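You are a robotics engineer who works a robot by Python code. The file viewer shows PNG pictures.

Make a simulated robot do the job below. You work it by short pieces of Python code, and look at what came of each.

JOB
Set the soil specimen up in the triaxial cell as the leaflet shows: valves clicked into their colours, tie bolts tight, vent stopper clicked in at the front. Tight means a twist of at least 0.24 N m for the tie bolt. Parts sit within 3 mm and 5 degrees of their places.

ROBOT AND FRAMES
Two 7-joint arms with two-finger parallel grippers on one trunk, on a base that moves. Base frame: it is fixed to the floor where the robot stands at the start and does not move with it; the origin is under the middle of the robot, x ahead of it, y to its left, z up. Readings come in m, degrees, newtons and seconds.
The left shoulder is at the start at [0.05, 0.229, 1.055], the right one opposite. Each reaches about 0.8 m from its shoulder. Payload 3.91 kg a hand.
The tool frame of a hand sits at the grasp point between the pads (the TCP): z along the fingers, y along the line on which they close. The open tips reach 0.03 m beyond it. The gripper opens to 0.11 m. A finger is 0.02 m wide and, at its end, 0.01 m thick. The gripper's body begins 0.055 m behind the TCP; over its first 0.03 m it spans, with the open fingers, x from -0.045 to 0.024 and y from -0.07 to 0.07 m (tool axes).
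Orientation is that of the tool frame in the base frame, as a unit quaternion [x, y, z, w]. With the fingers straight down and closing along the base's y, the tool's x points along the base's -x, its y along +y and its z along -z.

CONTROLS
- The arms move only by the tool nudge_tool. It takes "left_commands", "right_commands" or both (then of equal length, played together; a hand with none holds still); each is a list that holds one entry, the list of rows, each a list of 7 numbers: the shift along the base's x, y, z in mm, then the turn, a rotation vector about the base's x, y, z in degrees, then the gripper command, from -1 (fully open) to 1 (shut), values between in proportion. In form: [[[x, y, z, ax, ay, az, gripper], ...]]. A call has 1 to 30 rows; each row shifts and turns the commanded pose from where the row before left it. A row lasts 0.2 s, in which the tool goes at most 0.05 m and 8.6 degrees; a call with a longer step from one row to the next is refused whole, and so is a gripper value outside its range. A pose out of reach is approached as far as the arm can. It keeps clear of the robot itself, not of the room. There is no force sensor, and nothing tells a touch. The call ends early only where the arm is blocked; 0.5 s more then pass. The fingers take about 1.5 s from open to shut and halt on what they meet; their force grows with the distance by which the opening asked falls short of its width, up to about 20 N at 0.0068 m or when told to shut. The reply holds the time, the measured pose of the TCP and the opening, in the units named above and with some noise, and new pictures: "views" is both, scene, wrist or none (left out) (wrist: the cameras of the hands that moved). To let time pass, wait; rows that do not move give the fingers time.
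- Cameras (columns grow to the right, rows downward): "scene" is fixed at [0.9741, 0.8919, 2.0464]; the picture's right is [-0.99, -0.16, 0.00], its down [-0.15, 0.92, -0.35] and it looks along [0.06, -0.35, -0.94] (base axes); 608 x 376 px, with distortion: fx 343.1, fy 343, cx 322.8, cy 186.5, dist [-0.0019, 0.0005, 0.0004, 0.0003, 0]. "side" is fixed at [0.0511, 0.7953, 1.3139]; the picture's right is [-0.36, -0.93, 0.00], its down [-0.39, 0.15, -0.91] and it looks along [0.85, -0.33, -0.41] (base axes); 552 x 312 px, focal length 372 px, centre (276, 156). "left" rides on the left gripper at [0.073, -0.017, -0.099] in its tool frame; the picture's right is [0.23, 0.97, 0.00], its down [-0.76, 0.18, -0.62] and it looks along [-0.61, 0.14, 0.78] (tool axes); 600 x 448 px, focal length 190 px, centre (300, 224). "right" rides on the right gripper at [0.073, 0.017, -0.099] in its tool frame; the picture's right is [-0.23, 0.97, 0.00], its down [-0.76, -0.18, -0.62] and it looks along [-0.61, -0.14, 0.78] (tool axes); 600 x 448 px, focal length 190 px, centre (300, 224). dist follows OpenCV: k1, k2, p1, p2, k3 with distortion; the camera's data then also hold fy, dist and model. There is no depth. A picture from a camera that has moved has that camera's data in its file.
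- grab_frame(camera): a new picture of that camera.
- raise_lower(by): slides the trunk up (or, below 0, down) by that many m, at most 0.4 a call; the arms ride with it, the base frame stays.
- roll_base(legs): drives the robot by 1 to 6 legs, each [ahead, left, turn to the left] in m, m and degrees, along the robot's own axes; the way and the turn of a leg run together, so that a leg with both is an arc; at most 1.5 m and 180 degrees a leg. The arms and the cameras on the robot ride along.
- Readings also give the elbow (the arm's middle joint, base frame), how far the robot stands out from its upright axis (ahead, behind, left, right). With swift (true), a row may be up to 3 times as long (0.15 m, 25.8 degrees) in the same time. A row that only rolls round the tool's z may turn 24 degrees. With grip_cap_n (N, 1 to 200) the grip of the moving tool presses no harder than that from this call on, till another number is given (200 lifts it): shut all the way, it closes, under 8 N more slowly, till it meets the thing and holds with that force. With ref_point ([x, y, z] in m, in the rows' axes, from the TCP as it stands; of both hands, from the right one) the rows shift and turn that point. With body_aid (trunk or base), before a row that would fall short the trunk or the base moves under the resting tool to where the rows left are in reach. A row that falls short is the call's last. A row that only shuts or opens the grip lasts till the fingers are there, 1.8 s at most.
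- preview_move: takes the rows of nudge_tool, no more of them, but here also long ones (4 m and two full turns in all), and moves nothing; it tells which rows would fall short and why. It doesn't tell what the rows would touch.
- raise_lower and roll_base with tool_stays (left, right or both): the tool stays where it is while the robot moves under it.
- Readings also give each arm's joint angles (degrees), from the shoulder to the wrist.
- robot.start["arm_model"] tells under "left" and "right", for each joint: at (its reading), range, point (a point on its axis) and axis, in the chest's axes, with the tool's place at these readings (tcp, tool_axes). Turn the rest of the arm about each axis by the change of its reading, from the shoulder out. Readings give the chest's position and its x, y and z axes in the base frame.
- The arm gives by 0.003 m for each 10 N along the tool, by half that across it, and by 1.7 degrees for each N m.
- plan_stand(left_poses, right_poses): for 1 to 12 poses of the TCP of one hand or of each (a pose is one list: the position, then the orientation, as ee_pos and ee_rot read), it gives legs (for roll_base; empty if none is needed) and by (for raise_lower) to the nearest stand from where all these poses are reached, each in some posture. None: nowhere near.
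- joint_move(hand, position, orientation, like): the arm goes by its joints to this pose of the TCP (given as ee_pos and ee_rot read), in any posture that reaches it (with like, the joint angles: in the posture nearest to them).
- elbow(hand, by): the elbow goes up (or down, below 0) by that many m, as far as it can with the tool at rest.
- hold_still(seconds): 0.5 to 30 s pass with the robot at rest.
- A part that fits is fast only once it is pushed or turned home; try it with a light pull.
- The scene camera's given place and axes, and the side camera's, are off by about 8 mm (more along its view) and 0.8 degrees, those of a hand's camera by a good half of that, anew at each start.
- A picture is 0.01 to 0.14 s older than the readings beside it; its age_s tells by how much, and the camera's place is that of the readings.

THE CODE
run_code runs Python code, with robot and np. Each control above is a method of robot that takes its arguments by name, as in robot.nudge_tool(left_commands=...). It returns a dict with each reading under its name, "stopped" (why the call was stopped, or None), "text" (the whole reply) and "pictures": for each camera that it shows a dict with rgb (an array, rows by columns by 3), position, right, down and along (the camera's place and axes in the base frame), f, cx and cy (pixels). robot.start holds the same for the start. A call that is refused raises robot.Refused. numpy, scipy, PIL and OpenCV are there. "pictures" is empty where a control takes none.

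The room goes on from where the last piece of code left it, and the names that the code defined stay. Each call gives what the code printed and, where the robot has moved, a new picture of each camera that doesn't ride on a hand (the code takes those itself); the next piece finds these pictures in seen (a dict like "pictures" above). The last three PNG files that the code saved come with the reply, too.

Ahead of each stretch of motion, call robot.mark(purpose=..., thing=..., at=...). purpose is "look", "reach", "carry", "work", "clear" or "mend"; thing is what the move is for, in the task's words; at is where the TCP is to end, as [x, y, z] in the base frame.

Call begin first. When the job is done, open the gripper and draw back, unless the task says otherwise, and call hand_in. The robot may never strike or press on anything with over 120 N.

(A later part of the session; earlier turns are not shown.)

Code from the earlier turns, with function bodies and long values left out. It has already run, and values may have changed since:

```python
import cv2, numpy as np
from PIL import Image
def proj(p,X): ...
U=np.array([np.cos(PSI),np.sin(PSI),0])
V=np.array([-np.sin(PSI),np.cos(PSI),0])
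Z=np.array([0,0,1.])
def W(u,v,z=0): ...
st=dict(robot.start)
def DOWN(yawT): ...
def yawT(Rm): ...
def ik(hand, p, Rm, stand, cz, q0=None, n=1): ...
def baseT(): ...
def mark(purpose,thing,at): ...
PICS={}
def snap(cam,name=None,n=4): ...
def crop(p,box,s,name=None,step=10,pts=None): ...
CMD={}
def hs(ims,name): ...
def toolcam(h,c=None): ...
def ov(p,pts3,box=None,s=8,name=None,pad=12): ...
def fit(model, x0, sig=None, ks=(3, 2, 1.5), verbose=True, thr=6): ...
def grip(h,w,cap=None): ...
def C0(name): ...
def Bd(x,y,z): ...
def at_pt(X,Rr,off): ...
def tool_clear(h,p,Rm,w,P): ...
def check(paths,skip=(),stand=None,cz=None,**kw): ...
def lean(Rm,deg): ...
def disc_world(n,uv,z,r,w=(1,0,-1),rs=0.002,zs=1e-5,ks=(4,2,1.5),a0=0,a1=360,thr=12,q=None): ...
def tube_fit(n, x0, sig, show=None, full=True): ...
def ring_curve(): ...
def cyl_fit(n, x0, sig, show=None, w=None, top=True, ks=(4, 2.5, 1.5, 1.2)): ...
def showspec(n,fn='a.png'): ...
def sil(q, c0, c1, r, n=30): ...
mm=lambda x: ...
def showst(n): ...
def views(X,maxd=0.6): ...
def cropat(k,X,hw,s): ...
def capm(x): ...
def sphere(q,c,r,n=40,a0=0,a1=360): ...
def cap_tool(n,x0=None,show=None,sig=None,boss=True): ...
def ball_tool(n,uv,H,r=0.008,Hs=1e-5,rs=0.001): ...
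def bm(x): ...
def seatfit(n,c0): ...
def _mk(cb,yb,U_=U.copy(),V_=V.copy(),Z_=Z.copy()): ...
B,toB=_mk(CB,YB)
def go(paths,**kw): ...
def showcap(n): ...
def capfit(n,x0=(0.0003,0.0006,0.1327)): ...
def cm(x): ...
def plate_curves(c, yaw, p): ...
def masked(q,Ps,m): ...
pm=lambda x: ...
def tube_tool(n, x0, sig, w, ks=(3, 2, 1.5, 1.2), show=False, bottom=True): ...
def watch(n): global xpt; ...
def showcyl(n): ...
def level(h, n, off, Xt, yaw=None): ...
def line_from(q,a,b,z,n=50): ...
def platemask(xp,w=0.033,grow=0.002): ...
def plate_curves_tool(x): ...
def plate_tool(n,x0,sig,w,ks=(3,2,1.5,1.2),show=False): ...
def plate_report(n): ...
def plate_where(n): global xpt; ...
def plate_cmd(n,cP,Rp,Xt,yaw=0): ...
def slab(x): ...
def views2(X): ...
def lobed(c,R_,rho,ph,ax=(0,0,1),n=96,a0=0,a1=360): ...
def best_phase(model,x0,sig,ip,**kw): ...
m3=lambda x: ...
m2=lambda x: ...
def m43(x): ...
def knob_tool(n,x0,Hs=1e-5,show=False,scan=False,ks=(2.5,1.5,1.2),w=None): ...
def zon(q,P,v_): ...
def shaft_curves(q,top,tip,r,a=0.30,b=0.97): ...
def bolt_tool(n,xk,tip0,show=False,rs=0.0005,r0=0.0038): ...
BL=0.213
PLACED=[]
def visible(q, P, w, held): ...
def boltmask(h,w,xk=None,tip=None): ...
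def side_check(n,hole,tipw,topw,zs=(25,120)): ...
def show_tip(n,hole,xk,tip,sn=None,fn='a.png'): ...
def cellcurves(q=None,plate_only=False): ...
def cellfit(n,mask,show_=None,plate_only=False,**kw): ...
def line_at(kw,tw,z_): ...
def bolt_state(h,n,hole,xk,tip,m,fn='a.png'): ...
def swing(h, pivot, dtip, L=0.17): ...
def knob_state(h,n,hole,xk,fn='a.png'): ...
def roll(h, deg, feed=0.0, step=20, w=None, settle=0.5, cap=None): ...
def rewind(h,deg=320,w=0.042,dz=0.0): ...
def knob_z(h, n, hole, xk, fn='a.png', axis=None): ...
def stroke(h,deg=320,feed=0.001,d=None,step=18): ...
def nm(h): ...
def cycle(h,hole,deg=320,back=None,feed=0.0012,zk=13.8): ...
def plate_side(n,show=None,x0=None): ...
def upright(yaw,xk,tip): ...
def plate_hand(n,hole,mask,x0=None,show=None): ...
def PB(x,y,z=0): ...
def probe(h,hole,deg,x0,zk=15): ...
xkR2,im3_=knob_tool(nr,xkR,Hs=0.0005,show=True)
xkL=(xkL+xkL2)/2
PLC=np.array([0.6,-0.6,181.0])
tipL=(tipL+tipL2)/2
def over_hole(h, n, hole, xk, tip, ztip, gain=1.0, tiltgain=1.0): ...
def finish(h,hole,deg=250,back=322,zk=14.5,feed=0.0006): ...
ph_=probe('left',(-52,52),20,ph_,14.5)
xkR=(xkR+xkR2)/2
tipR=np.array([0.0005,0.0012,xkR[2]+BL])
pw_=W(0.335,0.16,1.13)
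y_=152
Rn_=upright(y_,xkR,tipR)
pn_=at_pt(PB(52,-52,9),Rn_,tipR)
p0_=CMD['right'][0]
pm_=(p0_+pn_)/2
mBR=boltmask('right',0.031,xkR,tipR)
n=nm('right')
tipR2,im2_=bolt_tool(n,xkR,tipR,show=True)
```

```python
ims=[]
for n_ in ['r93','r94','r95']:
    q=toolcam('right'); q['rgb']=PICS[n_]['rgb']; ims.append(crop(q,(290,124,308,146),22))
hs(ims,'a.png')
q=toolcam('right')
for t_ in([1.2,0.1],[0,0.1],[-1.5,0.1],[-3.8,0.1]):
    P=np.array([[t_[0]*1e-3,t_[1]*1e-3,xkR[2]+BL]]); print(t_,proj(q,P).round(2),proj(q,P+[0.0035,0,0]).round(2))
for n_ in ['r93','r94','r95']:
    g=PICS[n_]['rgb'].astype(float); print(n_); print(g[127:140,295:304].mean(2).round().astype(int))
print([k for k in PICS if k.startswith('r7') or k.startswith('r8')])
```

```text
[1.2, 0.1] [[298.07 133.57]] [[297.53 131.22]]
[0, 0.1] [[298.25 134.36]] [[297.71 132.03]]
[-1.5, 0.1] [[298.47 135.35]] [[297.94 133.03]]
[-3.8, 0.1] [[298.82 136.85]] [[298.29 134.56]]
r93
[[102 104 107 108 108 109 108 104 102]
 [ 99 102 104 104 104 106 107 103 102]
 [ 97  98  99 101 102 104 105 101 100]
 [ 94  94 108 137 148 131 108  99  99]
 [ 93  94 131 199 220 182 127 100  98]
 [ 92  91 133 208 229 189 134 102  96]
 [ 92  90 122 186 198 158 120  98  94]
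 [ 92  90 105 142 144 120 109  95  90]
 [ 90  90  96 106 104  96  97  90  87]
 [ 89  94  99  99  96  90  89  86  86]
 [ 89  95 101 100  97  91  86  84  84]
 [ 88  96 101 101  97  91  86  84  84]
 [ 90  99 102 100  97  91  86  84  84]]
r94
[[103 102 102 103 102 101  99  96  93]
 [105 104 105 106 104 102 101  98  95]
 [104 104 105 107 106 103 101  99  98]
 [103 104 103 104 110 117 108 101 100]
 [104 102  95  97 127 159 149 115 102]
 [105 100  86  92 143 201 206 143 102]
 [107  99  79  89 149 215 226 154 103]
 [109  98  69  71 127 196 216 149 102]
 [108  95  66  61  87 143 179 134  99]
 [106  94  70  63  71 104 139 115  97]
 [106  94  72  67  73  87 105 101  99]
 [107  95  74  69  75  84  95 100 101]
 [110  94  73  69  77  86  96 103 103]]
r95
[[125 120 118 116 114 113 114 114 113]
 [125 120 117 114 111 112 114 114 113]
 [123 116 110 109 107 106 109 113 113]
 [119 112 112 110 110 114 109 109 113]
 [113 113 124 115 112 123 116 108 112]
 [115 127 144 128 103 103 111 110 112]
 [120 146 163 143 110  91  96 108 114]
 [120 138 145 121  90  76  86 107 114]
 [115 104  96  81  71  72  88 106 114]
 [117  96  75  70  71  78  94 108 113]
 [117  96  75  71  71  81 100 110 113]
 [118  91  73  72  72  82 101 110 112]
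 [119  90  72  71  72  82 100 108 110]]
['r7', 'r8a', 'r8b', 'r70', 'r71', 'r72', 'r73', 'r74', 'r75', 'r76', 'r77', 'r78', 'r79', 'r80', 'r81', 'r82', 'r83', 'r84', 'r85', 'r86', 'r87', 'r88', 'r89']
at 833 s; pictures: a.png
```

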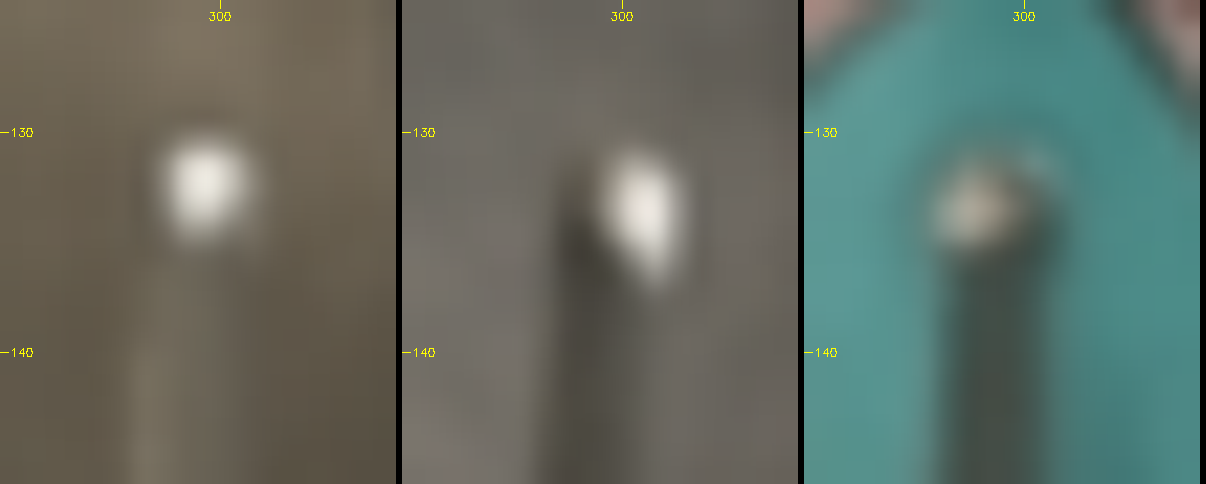

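```python
tipR=np.array([0.0005,0.0002,xkR[2]+BL]); n='r95'; pf,Rf=PICS[n]['ftcp']
over_hole('right',n,(52,-52),xkR,tipR,4)
snap('scene','SC21',8); snap('side','S27',8)
def shaft_fixed(sn,kw,tw,a=0.2,b=0.85,r=0.0035,z=14):
    q=C0(sn); ax=(tw-kw)/np.linalg.norm(tw-kw); d=q['position']-(kw+tw)/2; e=np.cross(ax,d); e/=np.linalg.norm(e)
    mm=lambda x:[(q,P) for P in shaft_curves(q,kw+e*x[0],tw+e*x[1],x[2],a,b)[:2]]
    x=fit(mm,[0,0,r],[.004,.004,.0005],ks=(2,1.5,1.2),thr=3,verbose=False)
    print(sn,'across dir (u,v)',np.round([e@U,e@V],2),'knob off %.2f tip off %.2f r %.2f'%tuple(x*1e3)); return ov(q,[P[::2] for _,P in mm(x)],None,z,pad=8)
kw_,tw_=pf+Rf.apply(xkR[:3]),pf+Rf.apply(tipR)
ims=[shaft_fixed('S27',kw_,tw_,0.2,0.85,z=10),shaft_fixed('SC21',kw_,tw_,0.3,0.95,z=16)]
pl,Rl=PICS['l110']['ftcp']; ims.append(shaft_fixed('S20',pl+Rl.apply(xkL[:3]),pl+Rl.apply(tipL),0.2,0.75,z=10))
hs(ims,'a.png')
```

```text
tip off (x,y,z mm) [ 1.48 -0.58  4.96] lean [-0.33  0.84] want [-0.21  0.18]
S27 across dir (u,v) [0.58 0.82] knob off 0.90 tip off -0.41 r 0.47
SC21 across dir (u,v) [0.99 0.17] knob off 1.73 tip off 0.19 r 3.70
S20 across dir (u,v) [0.56 0.83] knob off 3.01 tip off 2.52 r 2.32
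at 833 s; pictures: a.png
```

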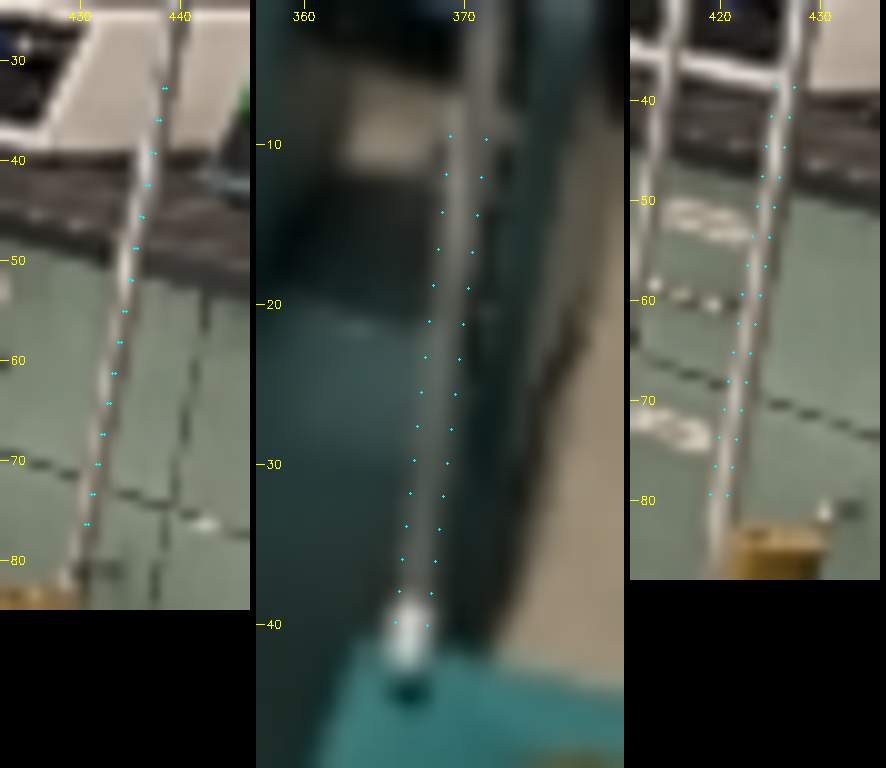

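```python
mBR=boltmask('right',0.031,xkR,tipR)
pn_,Rn_=over_hole('right','r95',(52,-52),xkR,tipR,3.0,tiltgain=0.75)
print(toB(pn_)-toB(CMD['right'][0]))
go({'right':[(pn_,Rn_)]},settle=0.5)
n=nm('right'); snap('right',n,8); snap('side','S28'); snap('scene','SC22',8); pf,Rf=cellfit(n,mBR); over_hole('right',n,(52,-52),xkR,tipR,0)
show_tip(n,(52,-52),xkR,tipR,'SC22')
```

```text
tip off (x,y,z mm) [ 1.48 -0.58  4.96] lean [-0.33  0.84] want [-0.21  0.18]
[-1.8106  2.5682 -1.9218]
2 rows right at [0.6247 0.1389 1.2431] yaw 153.9 err mm(u,v,z) 0.6 0.3 -1.5 deg [ 0.33 -0.05  1.9 ] w 0.0306 q [105.5, 22.4, -79.2, 103.2, -72.3, 102.4, -160.3]
r96 TCP in base frame [ 54.92 -55.78 415.65] tilt(u,v) -0.58 0.79 yaw 153.46 | read [ 51.7 -54.  411.1] n 366 med px 0.31
tip off (x,y,z mm) [ 0.31 -0.44  4.81] lean [-0.23  0.39] want [-0.21  0.18]
at 835 s; pictures: scene, side, a.png
```

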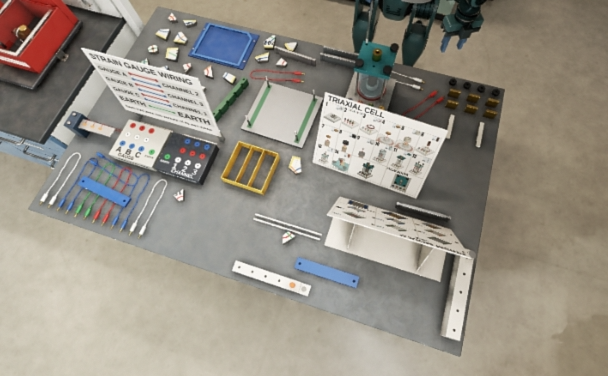

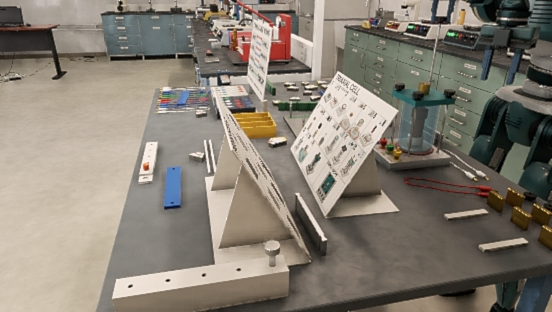

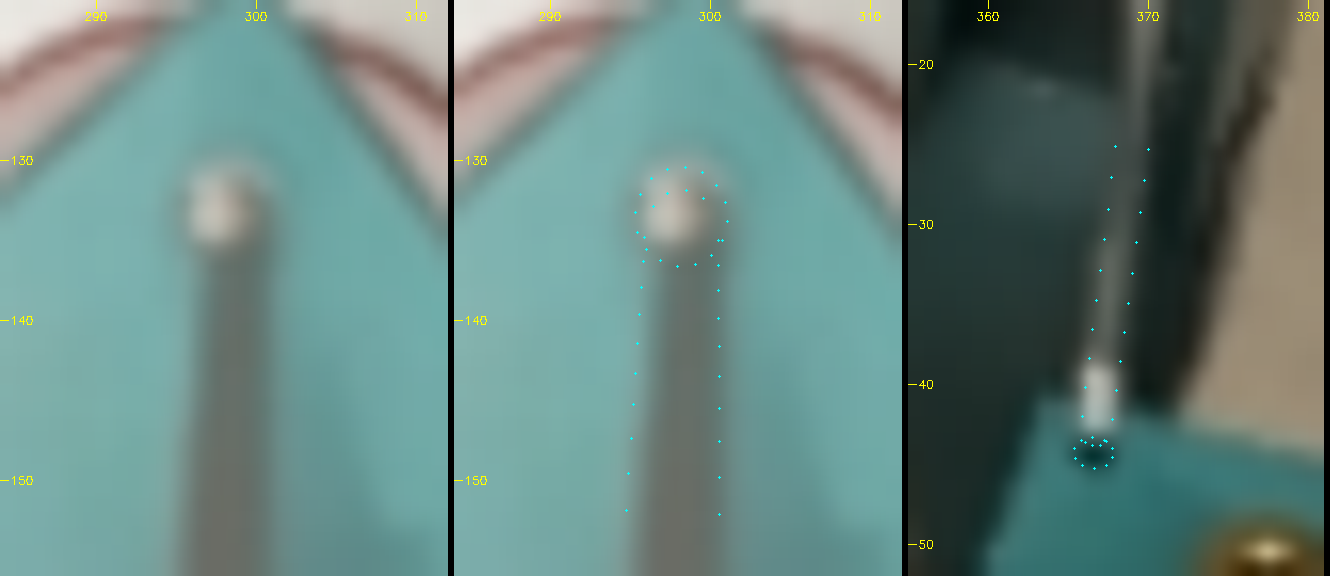

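```python
p_,R_=CMD['right']
go({'right':[(p_+Bd(-0.3,0.3,-13),R_)]},v=0.006,settle=0.5)
n=nm('right'); snap('right',n,8); snap('scene','SC23',8); pf,Rf=cellfit(n,mBR); over_hole('right',n,(52,-52),xkR,tipR,0)
knob_tool(n,xkR,Hs=0.001); print(st['chest axes'][2])
show_tip(n,(52,-52),xkR,tipR,'SC23')
```

```text
4 rows right at [0.6239 0.1405 1.2306] yaw 153.8 err mm(u,v,z) 0.1 1.6 -0.9 deg [ 0.33 -0.24  1.79] w 0.0306 q [104.3, 22.6, -80.0, 104.2, -73.6, 101.4, -160.1]
r97 TCP in base frame [ 54.64 -54.56 403.66] tilt(u,v) -0.36 0.62 yaw 153.51 | read [ 50.9 -52.4 398.6] n 350 med px 0.31
tip off (x,y,z mm) [ 0.92  0.09 -7.19] lean [-0.01  0.22] want [-0.21  0.18]
r97 knob [-0.42 -0.3  15.2 ] phase 23.3
[0.0, 0.0002, 1.0]
at 836 s; pictures: scene, side, a.png
```

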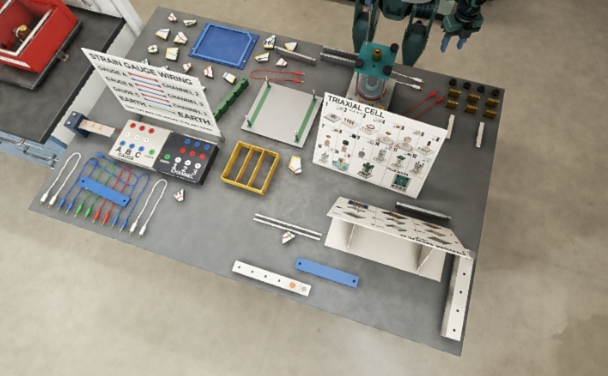

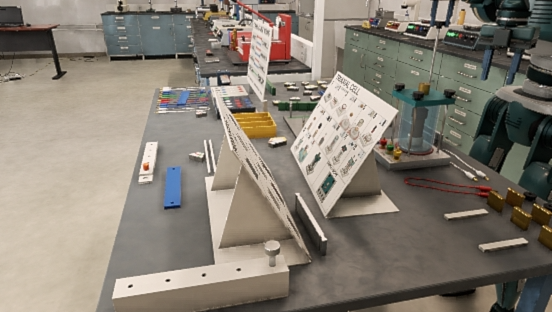

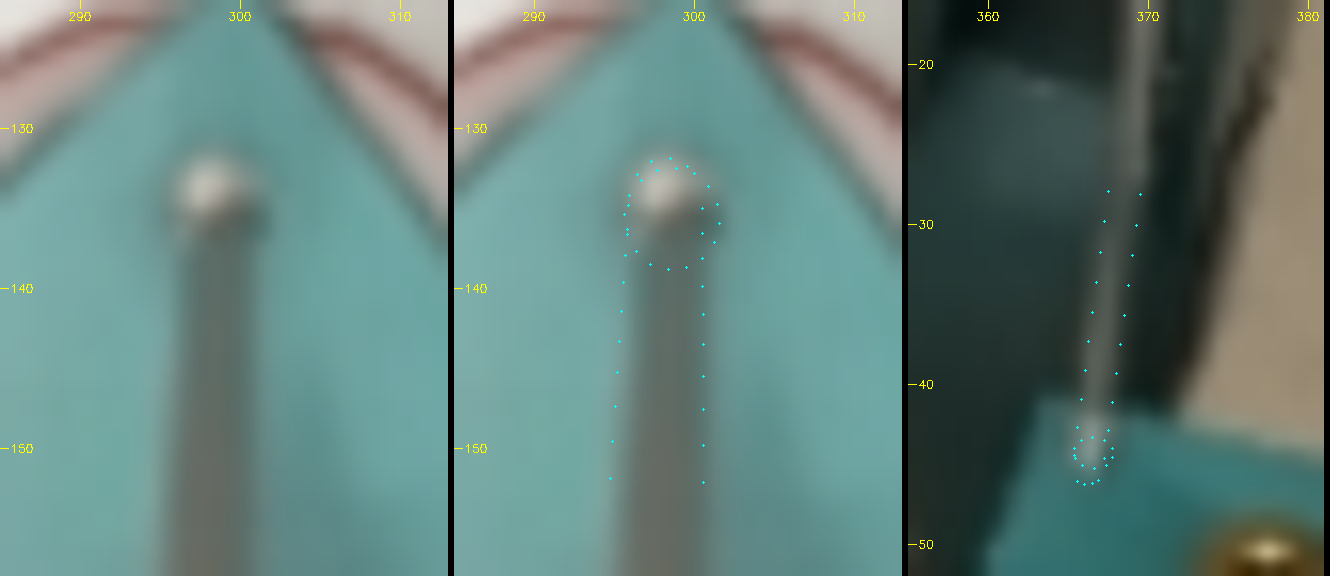

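```python
xkR=np.array([-0.0006,-0.00035,0.0155,xkR[3]]); tipR=np.array([0.0003,0.0007,0.0155+BL]); mBR=boltmask('right',0.031,xkR,tipR)
p_,R_=CMD['right']
go({'right':[(p_+Bd(-0.7,0.3,-145),R_)]},v=0.022,settle=0.5)
n=nm('right'); kw_,tw_=bolt_state('right',n,(52,-52),xkR,tipR,mBR); xk2_=knob_tool(n,xkR,Hs=0.002)
```

```text
9 rows right at [0.6233 0.1404 1.0847] yaw 153.9 err mm(u,v,z) 0.2 1.3 -1.9 deg [-0.01 -0.19  1.87] w 0.0306 q [90.4, 23.9, -91.5, 109.8, -90.3, 88.7, -158.5]
r98 TCP in base frame [ 51.83 -53.69 257.29] tilt(u,v) -0.31 0.34 yaw 153.39 | read [ 50.3 -52.5 252.7] n 328 med px 0.29
  knob [ 51.37 -53.02 241.79] tip [ 50.57 -53.1   28.79] at plate [ 51.11 -53.04] chest [0.0, 0.0001, 1.0]
r98 knob [ 0.53 -0.01 13.32] phase 23.7
at 839 s; pictures: scene, side, a.png
```

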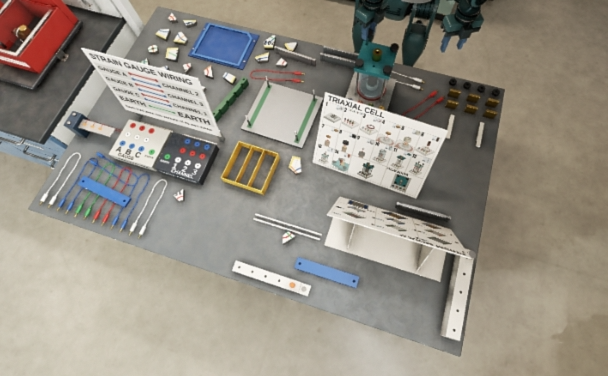

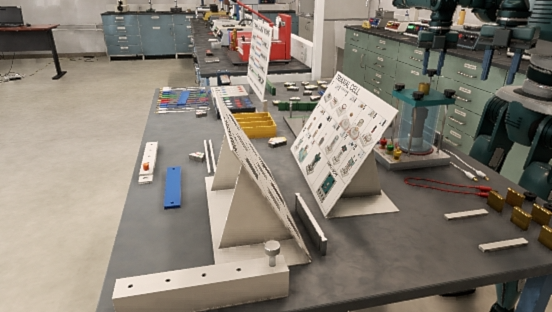

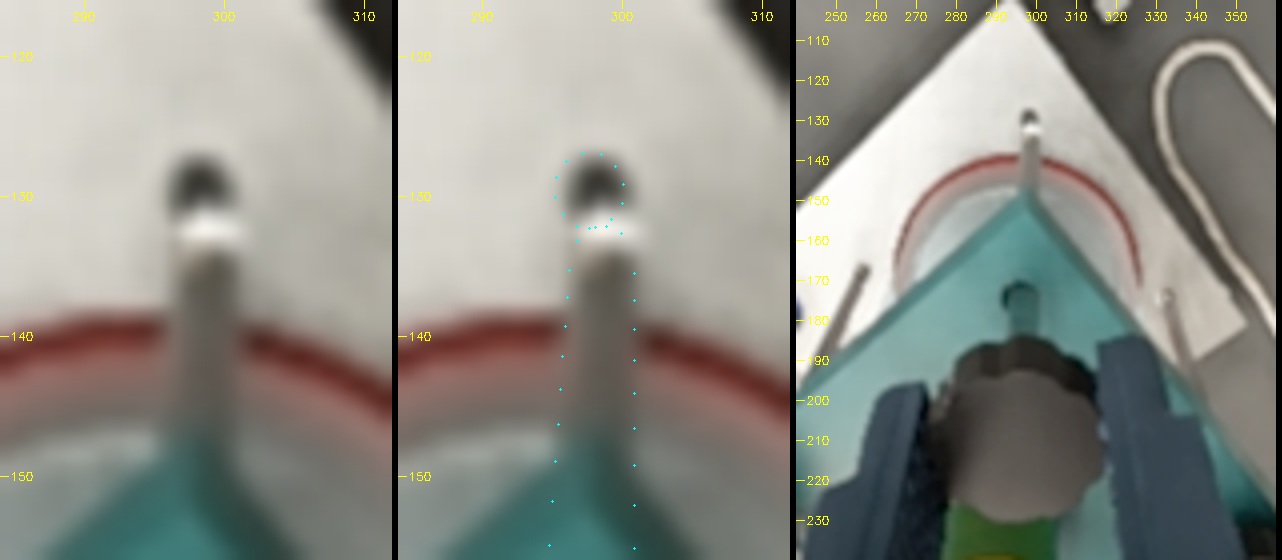

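```python
p_,R_=CMD['right']
go({'right':[(p_+Bd(1.3,0.9,-25.0),R_)]},v=0.016,settle=0.5)
n=nm('right'); kw_,tw_=bolt_state('right',n,(52,-52),xkR,tipR,mBR); xk2_=knob_tool(n,xkR,Hs=0.002)
```

```text
4 rows right at [0.6246 0.1407 1.0597] yaw 153.8 err mm(u,v,z) 0.3 0.6 -1.8 deg [0.07 0.01 1.78] w 0.0306 q [87.9, 24.4, -93.4, 109.8, -93.4, 86.5, -158.8]
r99 TCP in base frame [ 54.15 -53.26 233.95] tilt(u,v) -0.57 0.27 yaw 153.57 | read [ 51.6 -52.3 227.7] n 291 med px 0.28
  knob [ 53.62 -52.61 218.46] tip [ 51.83 -52.93   5.46] at plate [ 53.23 -52.68] chest [-0.0003, 0.0, 1.0]
r99 knob [ 0.65  0.05 13.23] phase 23.5
at 841 s; pictures: scene, side, a.png
```

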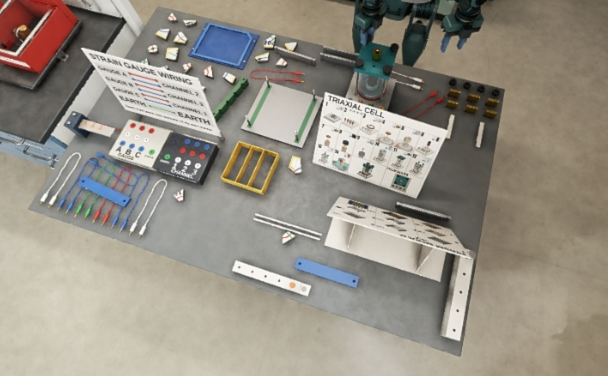

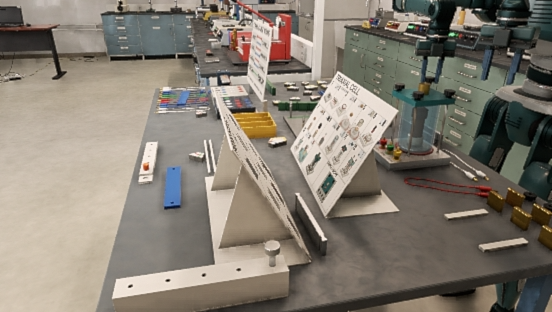

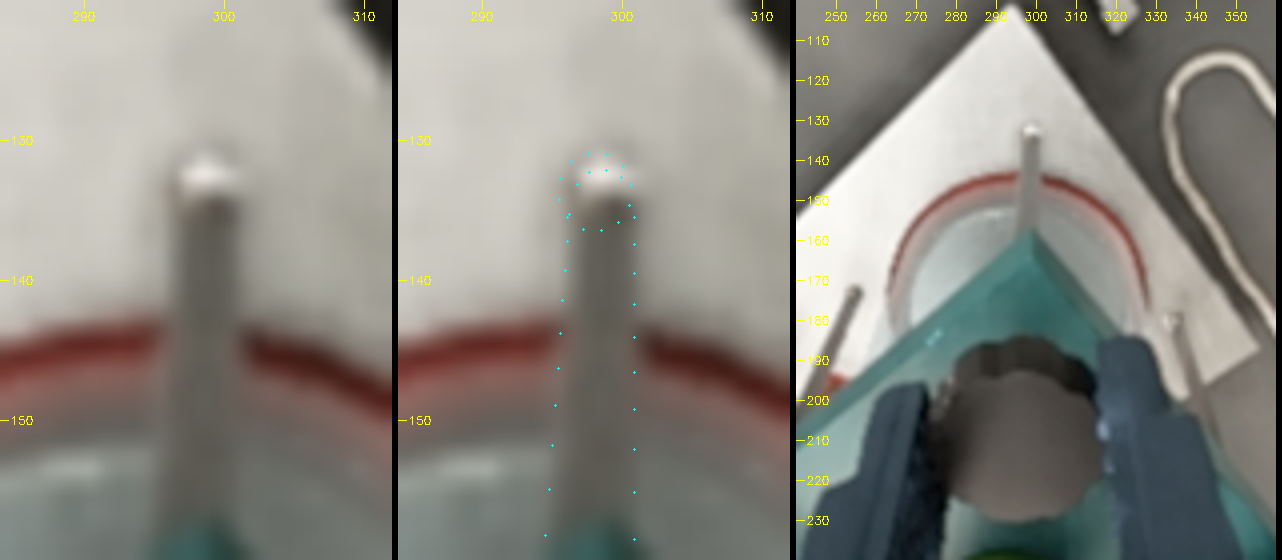

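```python
xkR[2]=0.0145; tipR[2]=0.0145+BL
p_,R_=CMD['right']
go({'right':[(p_+Bd(-0.3,0.8,-2.5),R_),(p_+Bd(-0.4,0.8,-11.3),R_)]},v=0.008,settle=0.5,rad=0.001)
n=nm('right'); kw_,tw_=bolt_state('right',n,(52,-52),xkR,tipR,mBR)
x_,kw_,za_=knob_z('right',nm('right'),(52,-52),xkR,fn='b.png')
```

```text
3 rows right at [0.6239 0.1399 1.0507] yaw 153.9 err mm(u,v,z) -0.1 -0.9 0.5 deg [ 0.12 -0.15  1.87] w 0.0306 q [86.9, 24.0, -94.3, 109.4, -94.7, 85.6, -158.8]
r100 TCP in base frame [ 52.77 -53.13 223.14] tilt(u,v) -0.40 0.32 yaw 153.61 | read [ 50.9 -53.  218.7] n 281 med px 0.27
  knob [ 52.29 -52.47 208.65] tip [ 51.13 -52.61  -4.35] at plate [ 52.09 -52.49] chest [-0.0004, -0.0001, 1.0]
r101 TCP in base frame [ 52.76 -53.13 223.11] tilt(u,v) -0.40 0.32 yaw 153.60 | read [ 50.9 -53.  218.7] n 286 med px 0.27
scores [(np.float64(0.255), np.float64(23.6)), (np.float64(0.259), np.float64(23.5)), (np.float64(0.261), np.float64(23.7)), (np.float64(0.262), np.float64(23.6))]
r101 knob [ 0.29  0.09 13.2 ] phase 23.6
  knob top [ 52.88 -53.26 209.91] on axis z 208.54 world phase 40.0 chest [-0.0004, -0.0001, 1.0] J7 -158.8
at 842 s; pictures: scene, side, a.png, b.png
```

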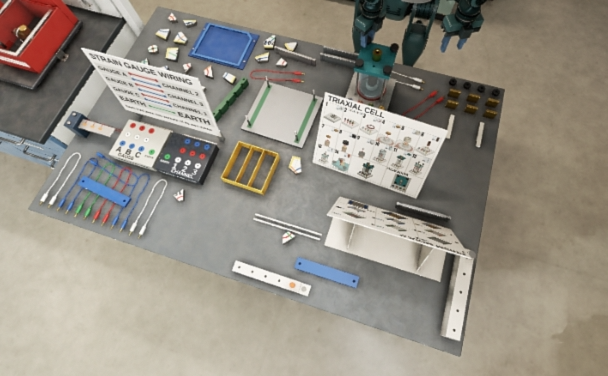

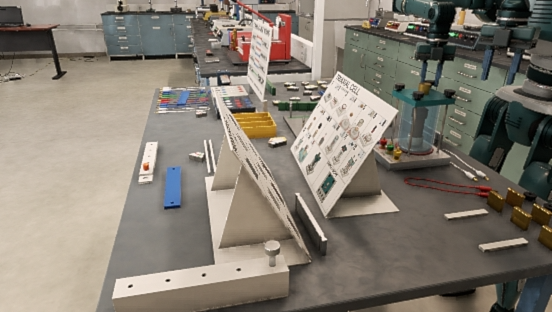

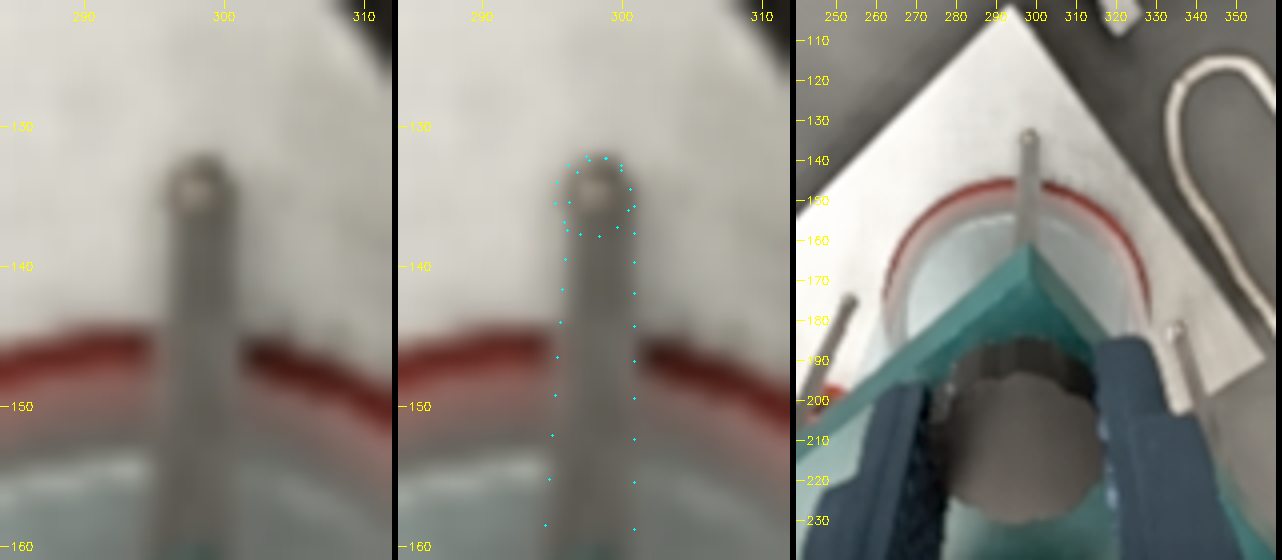

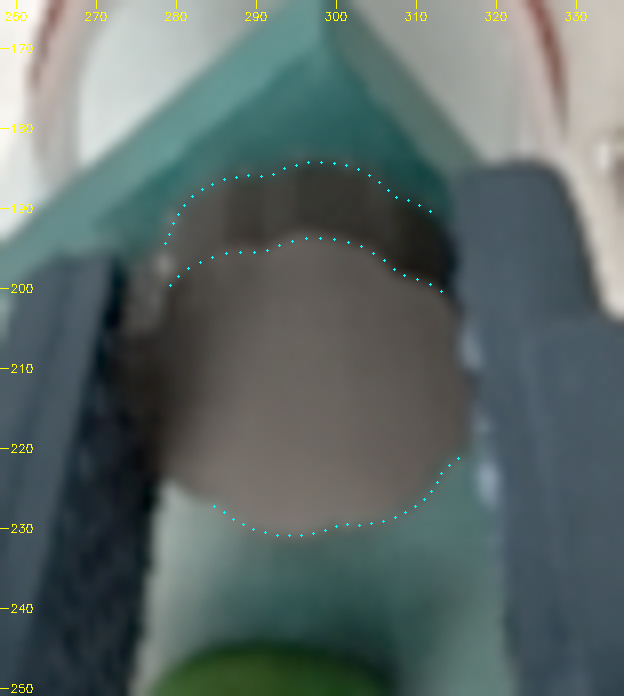

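```python
mark('work','tie bolt',CMD['right'][0])
roll('right',318,feed=0.0014,step=16,settle=0)
x_,kw_,za_=knob_z('right',nm('right'),(52,-52),xkR,fn='b.png')
r_=cycle('right',(52,-52),deg=318,zk=14.3)
```

```text
roll 318 right at [0.6235 0.1407 1.0488] yaw -164.2 err mm(u,v,z) -0.5 -0.2 -0.1 deg [-0.05 -0.14  1.82] w 0.0306 q [76.4, 23.7, -83.2, 109.2, -101.5, 95.3, 157.8]
r102 TCP in base frame [ 52.31 -53.15 220.68] tilt(u,v) -0.18 0.30 yaw -164.45 | read [ 52.8 -51.9 216.8] n 381 med px 0.25
scores [(np.float64(0.402), np.float64(21.7)), (np.float64(0.404), np.float64(21.8)), (np.float64(0.412), np.float64(21.8)), (np.float64(0.415), np.float64(21.7))]
r102 knob [-0.03 -0.4  14.47] phase 21.7
  knob top [ 52.13 -52.7  206.21] on axis z 206.53 world phase 38.9 chest [-0.0003, -0.0005, 1.0] J7 157.8
roll -318 right at [0.6258 0.1408 1.0477] yaw 154.1 err mm(u,v,z) 1.8 -0.1 -1.2 deg [-0.04 -0.03  2.09] w 0.0424 q [87.3, 24.2, -94.6, 109.4, -94.3, 85.3, -159.1]
r103 TCP in base frame [ 54.23 -52.93 221.11] tilt(u,v) -0.58 0.19 yaw 153.84 | read [ 52.8 -52.2 215.7] n 273 med px 0.27
scores [(np.float64(0.325), np.float64(26.5)), (np.float64(0.327), np.float64(26.5)), (np.float64(0.328), np.float64(26.6)), (np.float64(0.633), np.float64(3.5))]
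r103 knob [-0.89  0.83 12.54] phase 26.5
  knob top [ 52.94 -53.23 208.58] on axis z 207.22 world phase 37.3 chest [0.0, 0.0, 1.0] J7 -159.1
grip width 0.0311
roll 318 right at [0.6238 0.1409 1.047 ] yaw -164.2 err mm(u,v,z) 1.0 -0.3 -1.4 deg [-0.03 -0.15  1.78] w 0.0311 q [76.5, 23.7, -82.9, 109.3, -101.3, 95.5, 157.9]
r104 TCP in base frame [ 52.01 -53.29 219.43] tilt(u,v) -0.28 0.27 yaw -164.36 | read [ 53.1 -51.7 215. ] n 384 med px 0.25
scores [(np.float64(0.35), np.float64(24.1)), (np.float64(0.354), np.float64(24.2)), (np.float64(0.36), np.float64(24.2)), (np.float64(0.446), np.float64(27.3))]
r104 knob [ 0.39 -0.39 14.22] phase 24.1
  knob top [ 52.21 -52.74 205.21] on axis z 205.41 world phase 36.5 chest [-0.0003, -0.0002, 1.0] J7 157.9
== sank 2.6, top 205.3, knob lag in hand 2.4 deg (mod 45)
at 855 s; pictures: scene, side, b.png, a.png
```

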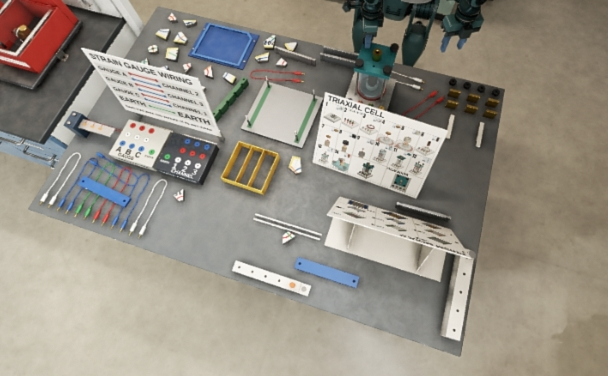

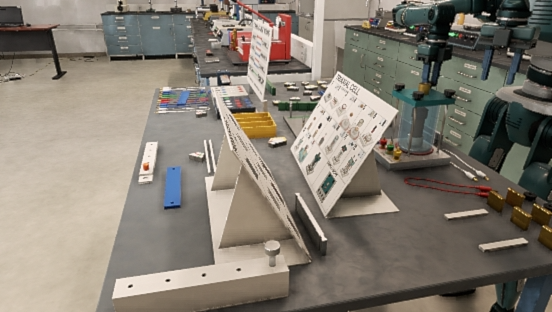

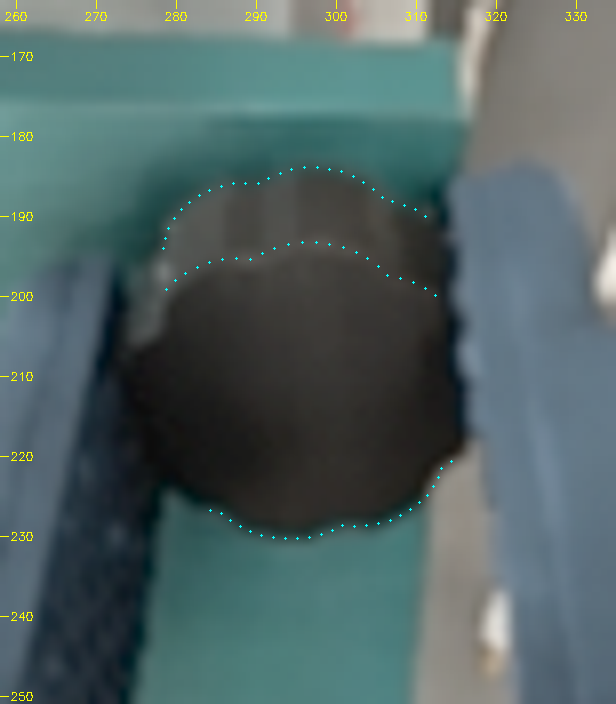

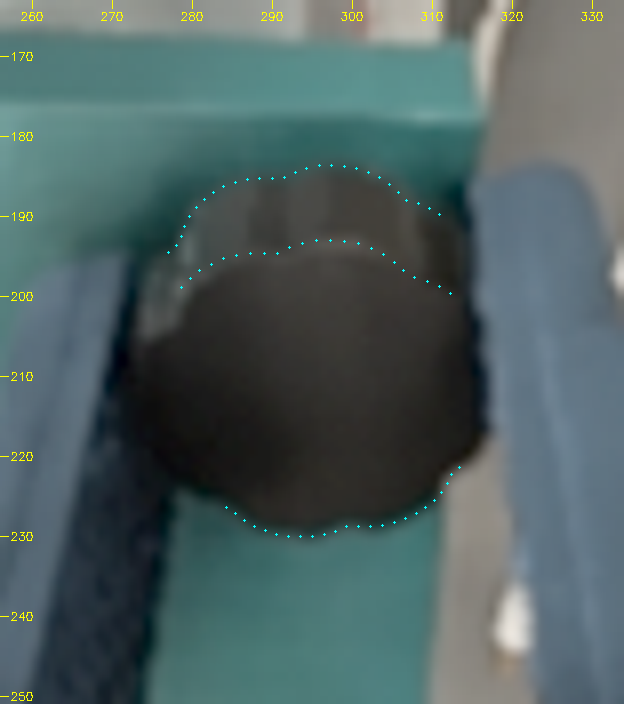

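```python
r_=cycle('right',(52,-52),deg=318,zk=13.5)
r_=cycle('right',(52,-52),deg=318,zk=13.5)
snap('side','S29'); xs_=plate_side('S29')
```

```text
roll -318 right at [0.6239 0.1409 1.0458] yaw 154.1 err mm(u,v,z) 1.1 -0.3 -2.5 deg [-0.02 -0.12  2.14] w 0.0419 q [87.9, 23.8, -95.5, 109.2, -94.1, 84.6, -159.1]
r105 TCP in base frame [ 52.73 -52.46 220.51] tilt(u,v) -0.56 0.35 yaw 153.90 | read [ 51.  -52.1 213.8] n 271 med px 0.28
scores [(np.float64(0.365), np.float64(30.5)), (np.float64(0.367), np.float64(29.1)), (np.float64(0.371), np.float64(29.1)), (np.float64(0.371), np.float64(30.5))]
r105 knob [ 0.5   0.57 13.17] phase 30.5
  knob top [ 52.79 -53.11 207.34] on axis z 206.21 world phase 33.4 chest [0.0, 0.0, 1.0] J7 -159.1
grip width 0.0311
roll 318 right at [0.6229 0.1399 1.0459] yaw -164.4 err mm(u,v,z) 0.0 -1.3 -1.2 deg [-0.07 -0.02  1.57] w 0.031 q [76.3, 23.7, -83.2, 109.2, -101.5, 95.1, 158.0]
r106 TCP in base frame [ 51.85 -53.29 218.06] tilt(u,v) -0.38 0.22 yaw -164.54 | read [ 52.1 -52.7 213.9] n 382 med px 0.25
scores [(np.float64(0.438), np.float64(27.0)), (np.float64(0.439), np.float64(27.3)), (np.float64(0.441), np.float64(27.2)), (np.float64(0.446), np.float64(27.2))]
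r106 knob [ 0.57 -0.33 13.86] phase 27.0
  knob top [ 52.21 -52.77 204.2 ] on axis z 204.39 world phase 33.5 chest [-0.0002, -0.0003, 1.0] J7 158.0
== sank 2.5, top 204.3, knob lag in hand 3.5 deg (mod 45)
roll -318 right at [0.6232 0.141  1.0459] yaw 154.0 err mm(u,v,z) 0.4 -0.2 -1.2 deg [ 0.22 -0.14  1.99] w 0.042 q [87.6, 23.8, -95.0, 109.2, -94.4, 85.0, -158.9]
r107 TCP in base frame [ 52.35 -52.16 219.45] tilt(u,v) -0.39 0.45 yaw 153.72 | read [ 50.3 -51.9 213.9] n 269 med px 0.23
scores [(np.float64(0.349), np.float64(32.4)), (np.float64(0.35), np.float64(32.4)), (np.float64(0.351), np.float64(32.3)), (np.float64(0.352), np.float64(32.4))]
r107 knob [ 0.96  0.73 13.14] phase 32.4
  knob top [ 52.8  -53.14 206.3 ] on axis z 205.12 world phase 31.3 chest [-0.0001, 0.0, 1.0] J7 -158.9
grip width 0.0302
roll 318 right at [0.6234 0.1407 1.0446] yaw -164.3 err mm(u,v,z) 0.6 -0.5 -1.3 deg [-0.2   0.03  1.71] w 0.0305 q [76.2, 23.7, -83.7, 109.1, -101.7, 94.6, 157.9]
r108 TCP in base frame [ 51.63 -53.29 216.6 ] tilt(u,v) -0.35 0.17 yaw -164.50 | read [ 52.7 -52.  212.6] n 382 med px 0.24
scores [(np.float64(0.436), np.float64(35.5)), (np.float64(0.438), np.float64(35.5)), (np.float64(0.438), np.float64(35.7)), (np.float64(0.64), np.float64(9.1))]
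r108 knob [ 0.09 -0.2  14.43] phase 35.5
  knob top [ 51.57 -53.03 202.17] on axis z 203.26 world phase 25.0 chest [-0.0002, 0.0, 1.0] J7 157.9
== sank 3.0, top 202.7, knob lag in hand -3.1 deg (mod 45)
S29 plate shift [0.52 0.27 0.1 ] tilt about u,v [0.34 0.12]
at 873 s; pictures: scene, side, a.png
```

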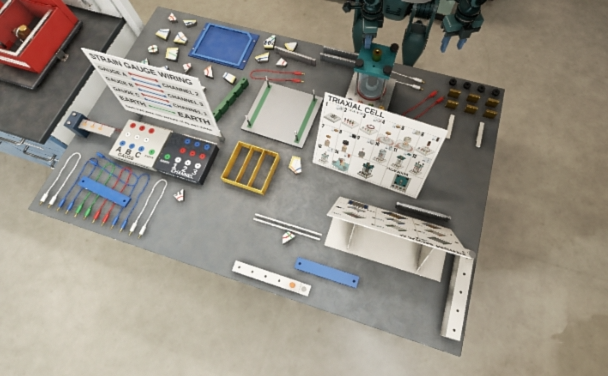

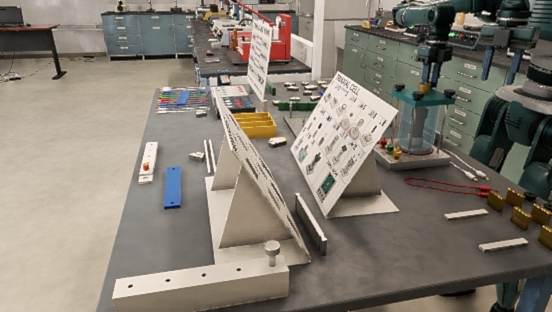

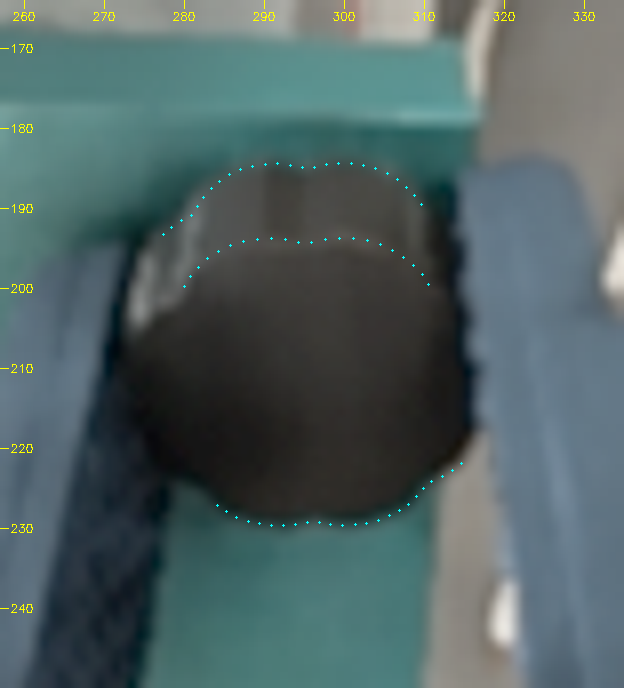

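```python
ph_=finish('right',(52,-52),deg=270,back=318,zk=14,feed=0.0005)
ph_=probe('right',(52,-52),20,ph_,14)
snap('side','S30'); xs_=plate_side('S30')
```

```text
roll -318 right at [0.6229 0.1422 1.0443] yaw 154.1 err mm(u,v,z) 0.1 1.0 -1.6 deg [-0.16  0.    2.09] w 0.0425 q [86.6, 23.7, -95.2, 108.8, -95.1, 84.7, -159.3]
r109 TCP in base frame [ 52.41 -51.67 218.38] tilt(u,v) -0.59 0.15 yaw 153.82 | read [ 50.  -50.8 212.3] n 270 med px 0.26
scores [(np.float64(0.375), np.float64(36.9)), (np.float64(0.376), np.float64(36.8)), (np.float64(0.378), np.float64(36.9)), (np.float64(0.38), np.float64(36.9))]
r109 knob [ 1.1   1.02 13.33] phase 36.9
  knob top [ 52.8  -53.03 205.04] on axis z 203.95 world phase 27.0 chest [0.0, 0.0, 1.0] J7 -159.3
grip width 0.031
roll 270 right at [0.6245 0.1405 1.0455] yaw -115.6 err mm(u,v,z) 1.7 -0.3 0.0 deg [0.23 0.1  2.39] w 0.0309 q [79.0, 24.2, -86.4, 109.3, -100.1, 92.2, 109.5]
r110 TCP in base frame [ 53.16 -51.66 217.3 ] tilt(u,v) -0.41 0.39 yaw -115.45 | read [ 55.3 -50.  213.5] n 389 med px 0.26
scores [(np.float64(0.513), np.float64(1.7)), (np.float64(0.517), np.float64(2.1)), (np.float64(0.518), np.float64(1.8)), (np.float64(0.522), np.float64(1.6))]
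r110 knob [-1.3  -0.07 14.85] phase 1.7
  knob top [ 52.42 -52.7  202.45] on axis z 202.75 world phase 17.8 chest [0.0002, -0.0001, 1.0] J7 109.5
== lag -9.9 (mod 45)
roll 20 right at [0.6239 0.1411 1.044 ] yaw -136.1 err mm(u,v,z) 1.1 0.3 -1.5 deg [ 0.   -0.03  1.89] w 0.0308 q [77.8, 24.1, -85.1, 109.3, -100.7, 93.3, 130.0]
r111 TCP in base frame [ 53.12 -52.64 216.99] tilt(u,v) -0.32 0.34 yaw -136.05 | read [ 54.3 -50.5 212. ] n 423 med px 0.24
scores [(np.float64(0.444), np.float64(27.7)), (np.float64(0.469), np.float64(24.1)), (np.float64(0.469), np.float64(24.1)), (np.float64(0.47), np.float64(25.7))]
r111 knob [-0.93 -0.17 14.98] phase 27.7
  knob top [ 52.26 -53.07 202.01] on axis z 202.60 world phase 16.3 chest [0.0001, -0.0001, 1.0] J7 130.0
== turned 20 knob lag (mod 45) 19.1
S30 plate shift [0.63 0.25 0.09] tilt about u,v [0.23 0.01]
at 883 s; pictures: scene, side, a.png
```

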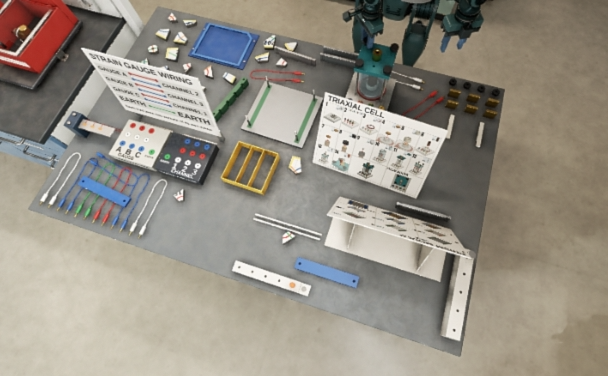

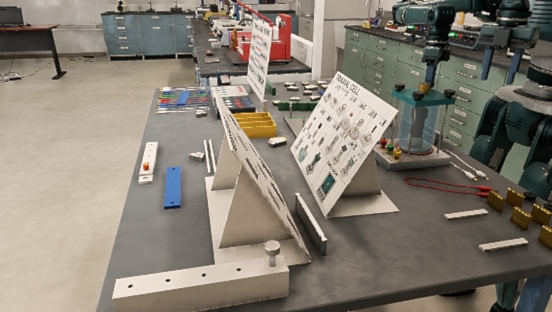

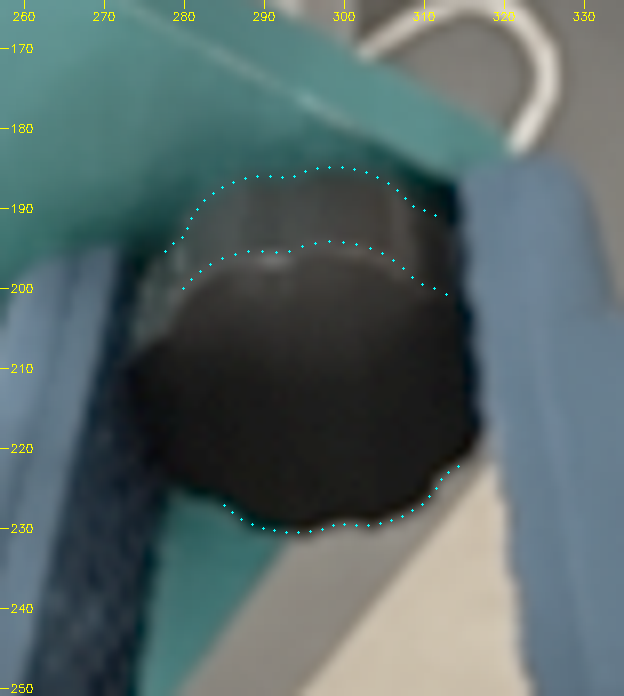

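```python
PLACED.append((52,-52)); SE_CMD=CMD['right']
p_=CMD['right'][0]; pne_=p_+Bd(0,104,0.5)
mark('reach','tie bolt',pne_)
rewind('right',160,w=0.045)
Rn_=DOWN(104)
print(yawT(CMD['right'][1]))
go({'right':[(p_+Z*0.042,DOWN(yawT(CMD['right'][1])+22)),(pne_+Z*0.042,DOWN(85)),(pne_,Rn_)]},rad=0.02,v=0.03,settle=0.5)
n=nm('right'); x0_,kw_,za_=knob_z('right',n,(52,52),np.array([0,0,0.014,0.4]))
```

```text
roll -160 right at [0.6237 0.1418 1.0436] yaw 24.1 err mm(u,v,z) 0.9 1.0 -1.9 deg [-0.37  0.12  2.09] w 0.0446 q [84.1, 24.0, -91.9, 108.9, -96.3, 87.5, -29.5]
22.001240573429016
13 rows right at [0.6223 0.2446 1.0444] yaw 105.8 err mm(u,v,z) -0.1 -0.2 -1.6 deg [-0.1  -0.17  1.83] w 0.0446 q [85.1, 17.5, -91.4, 83.7, -94.3, 86.8, -130.0]
r112 TCP in base frame [ 50.77  51.68 217.  ] tilt(u,v) 0.32 0.00 yaw 105.61 | read [ 47.6  53.2 212.4] n 147 med px 0.18
scores [(np.float64(0.378), np.float64(18.8)), (np.float64(0.379), np.float64(18.7)), (np.float64(0.379), np.float64(18.8)), (np.float64(0.382), np.float64(18.7))]
r112 knob [ 0.25 -1.23 14.82] phase 18.8
  knob top [ 52.1   51.77 202.18] on axis z 202.36 world phase 41.8 chest [0.0, 0.0, 1.0] J7 -130.0
at 889 s; pictures: scene, side, a.png
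```

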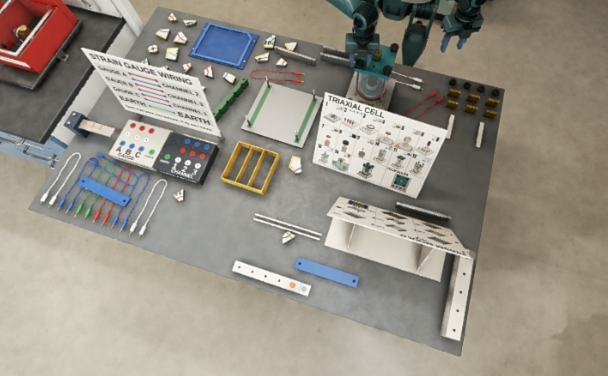

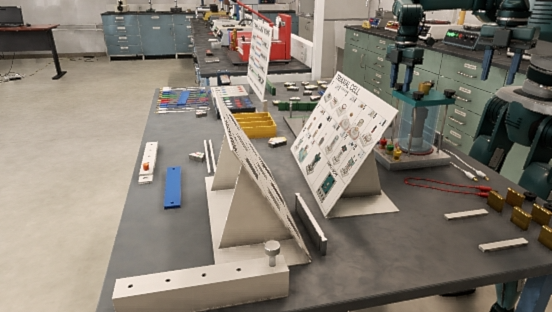

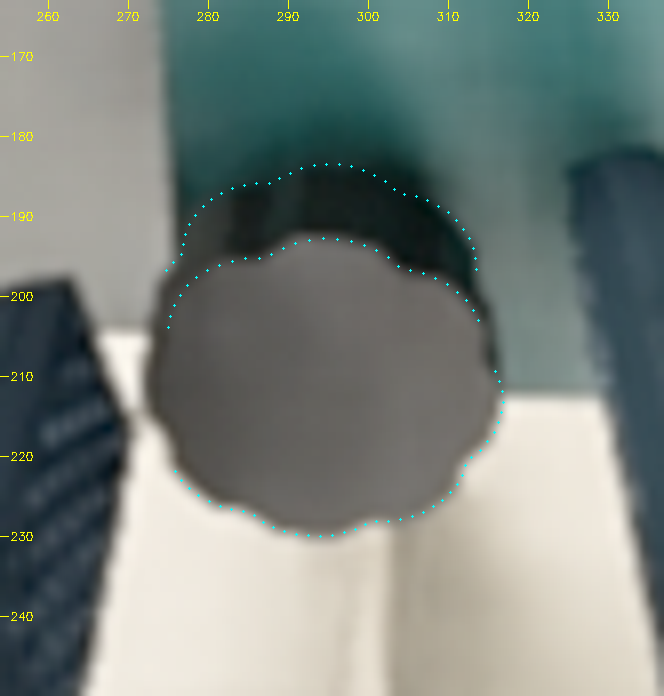

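```python
mark('work','tie bolt',CMD['right'][0])
stroke('right',250,0.0004,Bd(1.1,0.1,-0.2)); x1_,kw_,za_=knob_z('right',nm('right'),(52,52),np.array([0,0,0.0145,0.4]))
print('lag',(-np.degrees(x1_[3]-x0_[3])+10)%45-10)
ph_=probe('right',(52,52),20,x1_[3],14.5)
snap('side','S31'); xs_=plate_side('S31')
```

```text
grip width 0.0306
roll 250 right at [0.6246 0.2441 1.045 ] yaw -143.4 err mm(u,v,z) 1.0 -0.9 -0.4 deg [ 0.2  -0.07  2.57] w 0.0306 q [79.9, 17.7, -84.2, 84.3, -100.0, 91.7, 118.7]
r113 TCP in base frame [ 53.22  52.06 217.94] tilt(u,v) -0.03 0.05 yaw -143.21 | read [ 55.1  52.2 213. ] n 376 med px 0.17
scores [(np.float64(0.516), np.float64(36.7)), (np.float64(0.521), np.float64(36.7)), (np.float64(0.596), np.float64(24.5)), (np.float64(0.609), np.float64(19.7))]
r113 knob [-0.6   0.11 14.75] phase 36.7
  knob top [ 52.79  51.63 203.19] on axis z 202.62 world phase 0.1 chest [0.0001, 0.0, 1.0] J7 118.7
lag 27.1833114626346
roll 20 right at [0.6239 0.2445 1.0443] yaw -164.0 err mm(u,v,z) 0.4 -0.4 -1.1 deg [ 0.16 -0.14  2.03] w 0.0311 q [79.2, 17.6, -83.2, 84.3, -100.8, 92.6, 139.2]
r114 TCP in base frame [ 53.37  52.08 217.64] tilt(u,v) 0.01 0.06 yaw -163.83 | read [ 53.6  51.9 212.3] n 398 med px 0.23
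scores [(np.float64(0.347), np.float64(15.9)), (np.float64(0.347), np.float64(16.0)), (np.float64(0.349), np.float64(15.9)), (np.float64(0.351), np.float64(16.0))]
r114 knob [-0.55  0.03 14.45] phase 15.9
  knob top [ 52.85  51.91 203.2 ] on axis z 202.50 world phase 0.3 chest [0.0, 0.0, 1.0] J7 139.2
== turned 20 knob lag (mod 45) 20.8
S31 plate shift [0.55 0.31 0.54] tilt about u,v [ 0.08 -0.31]
at 894 s; pictures: scene, side, a.png
```

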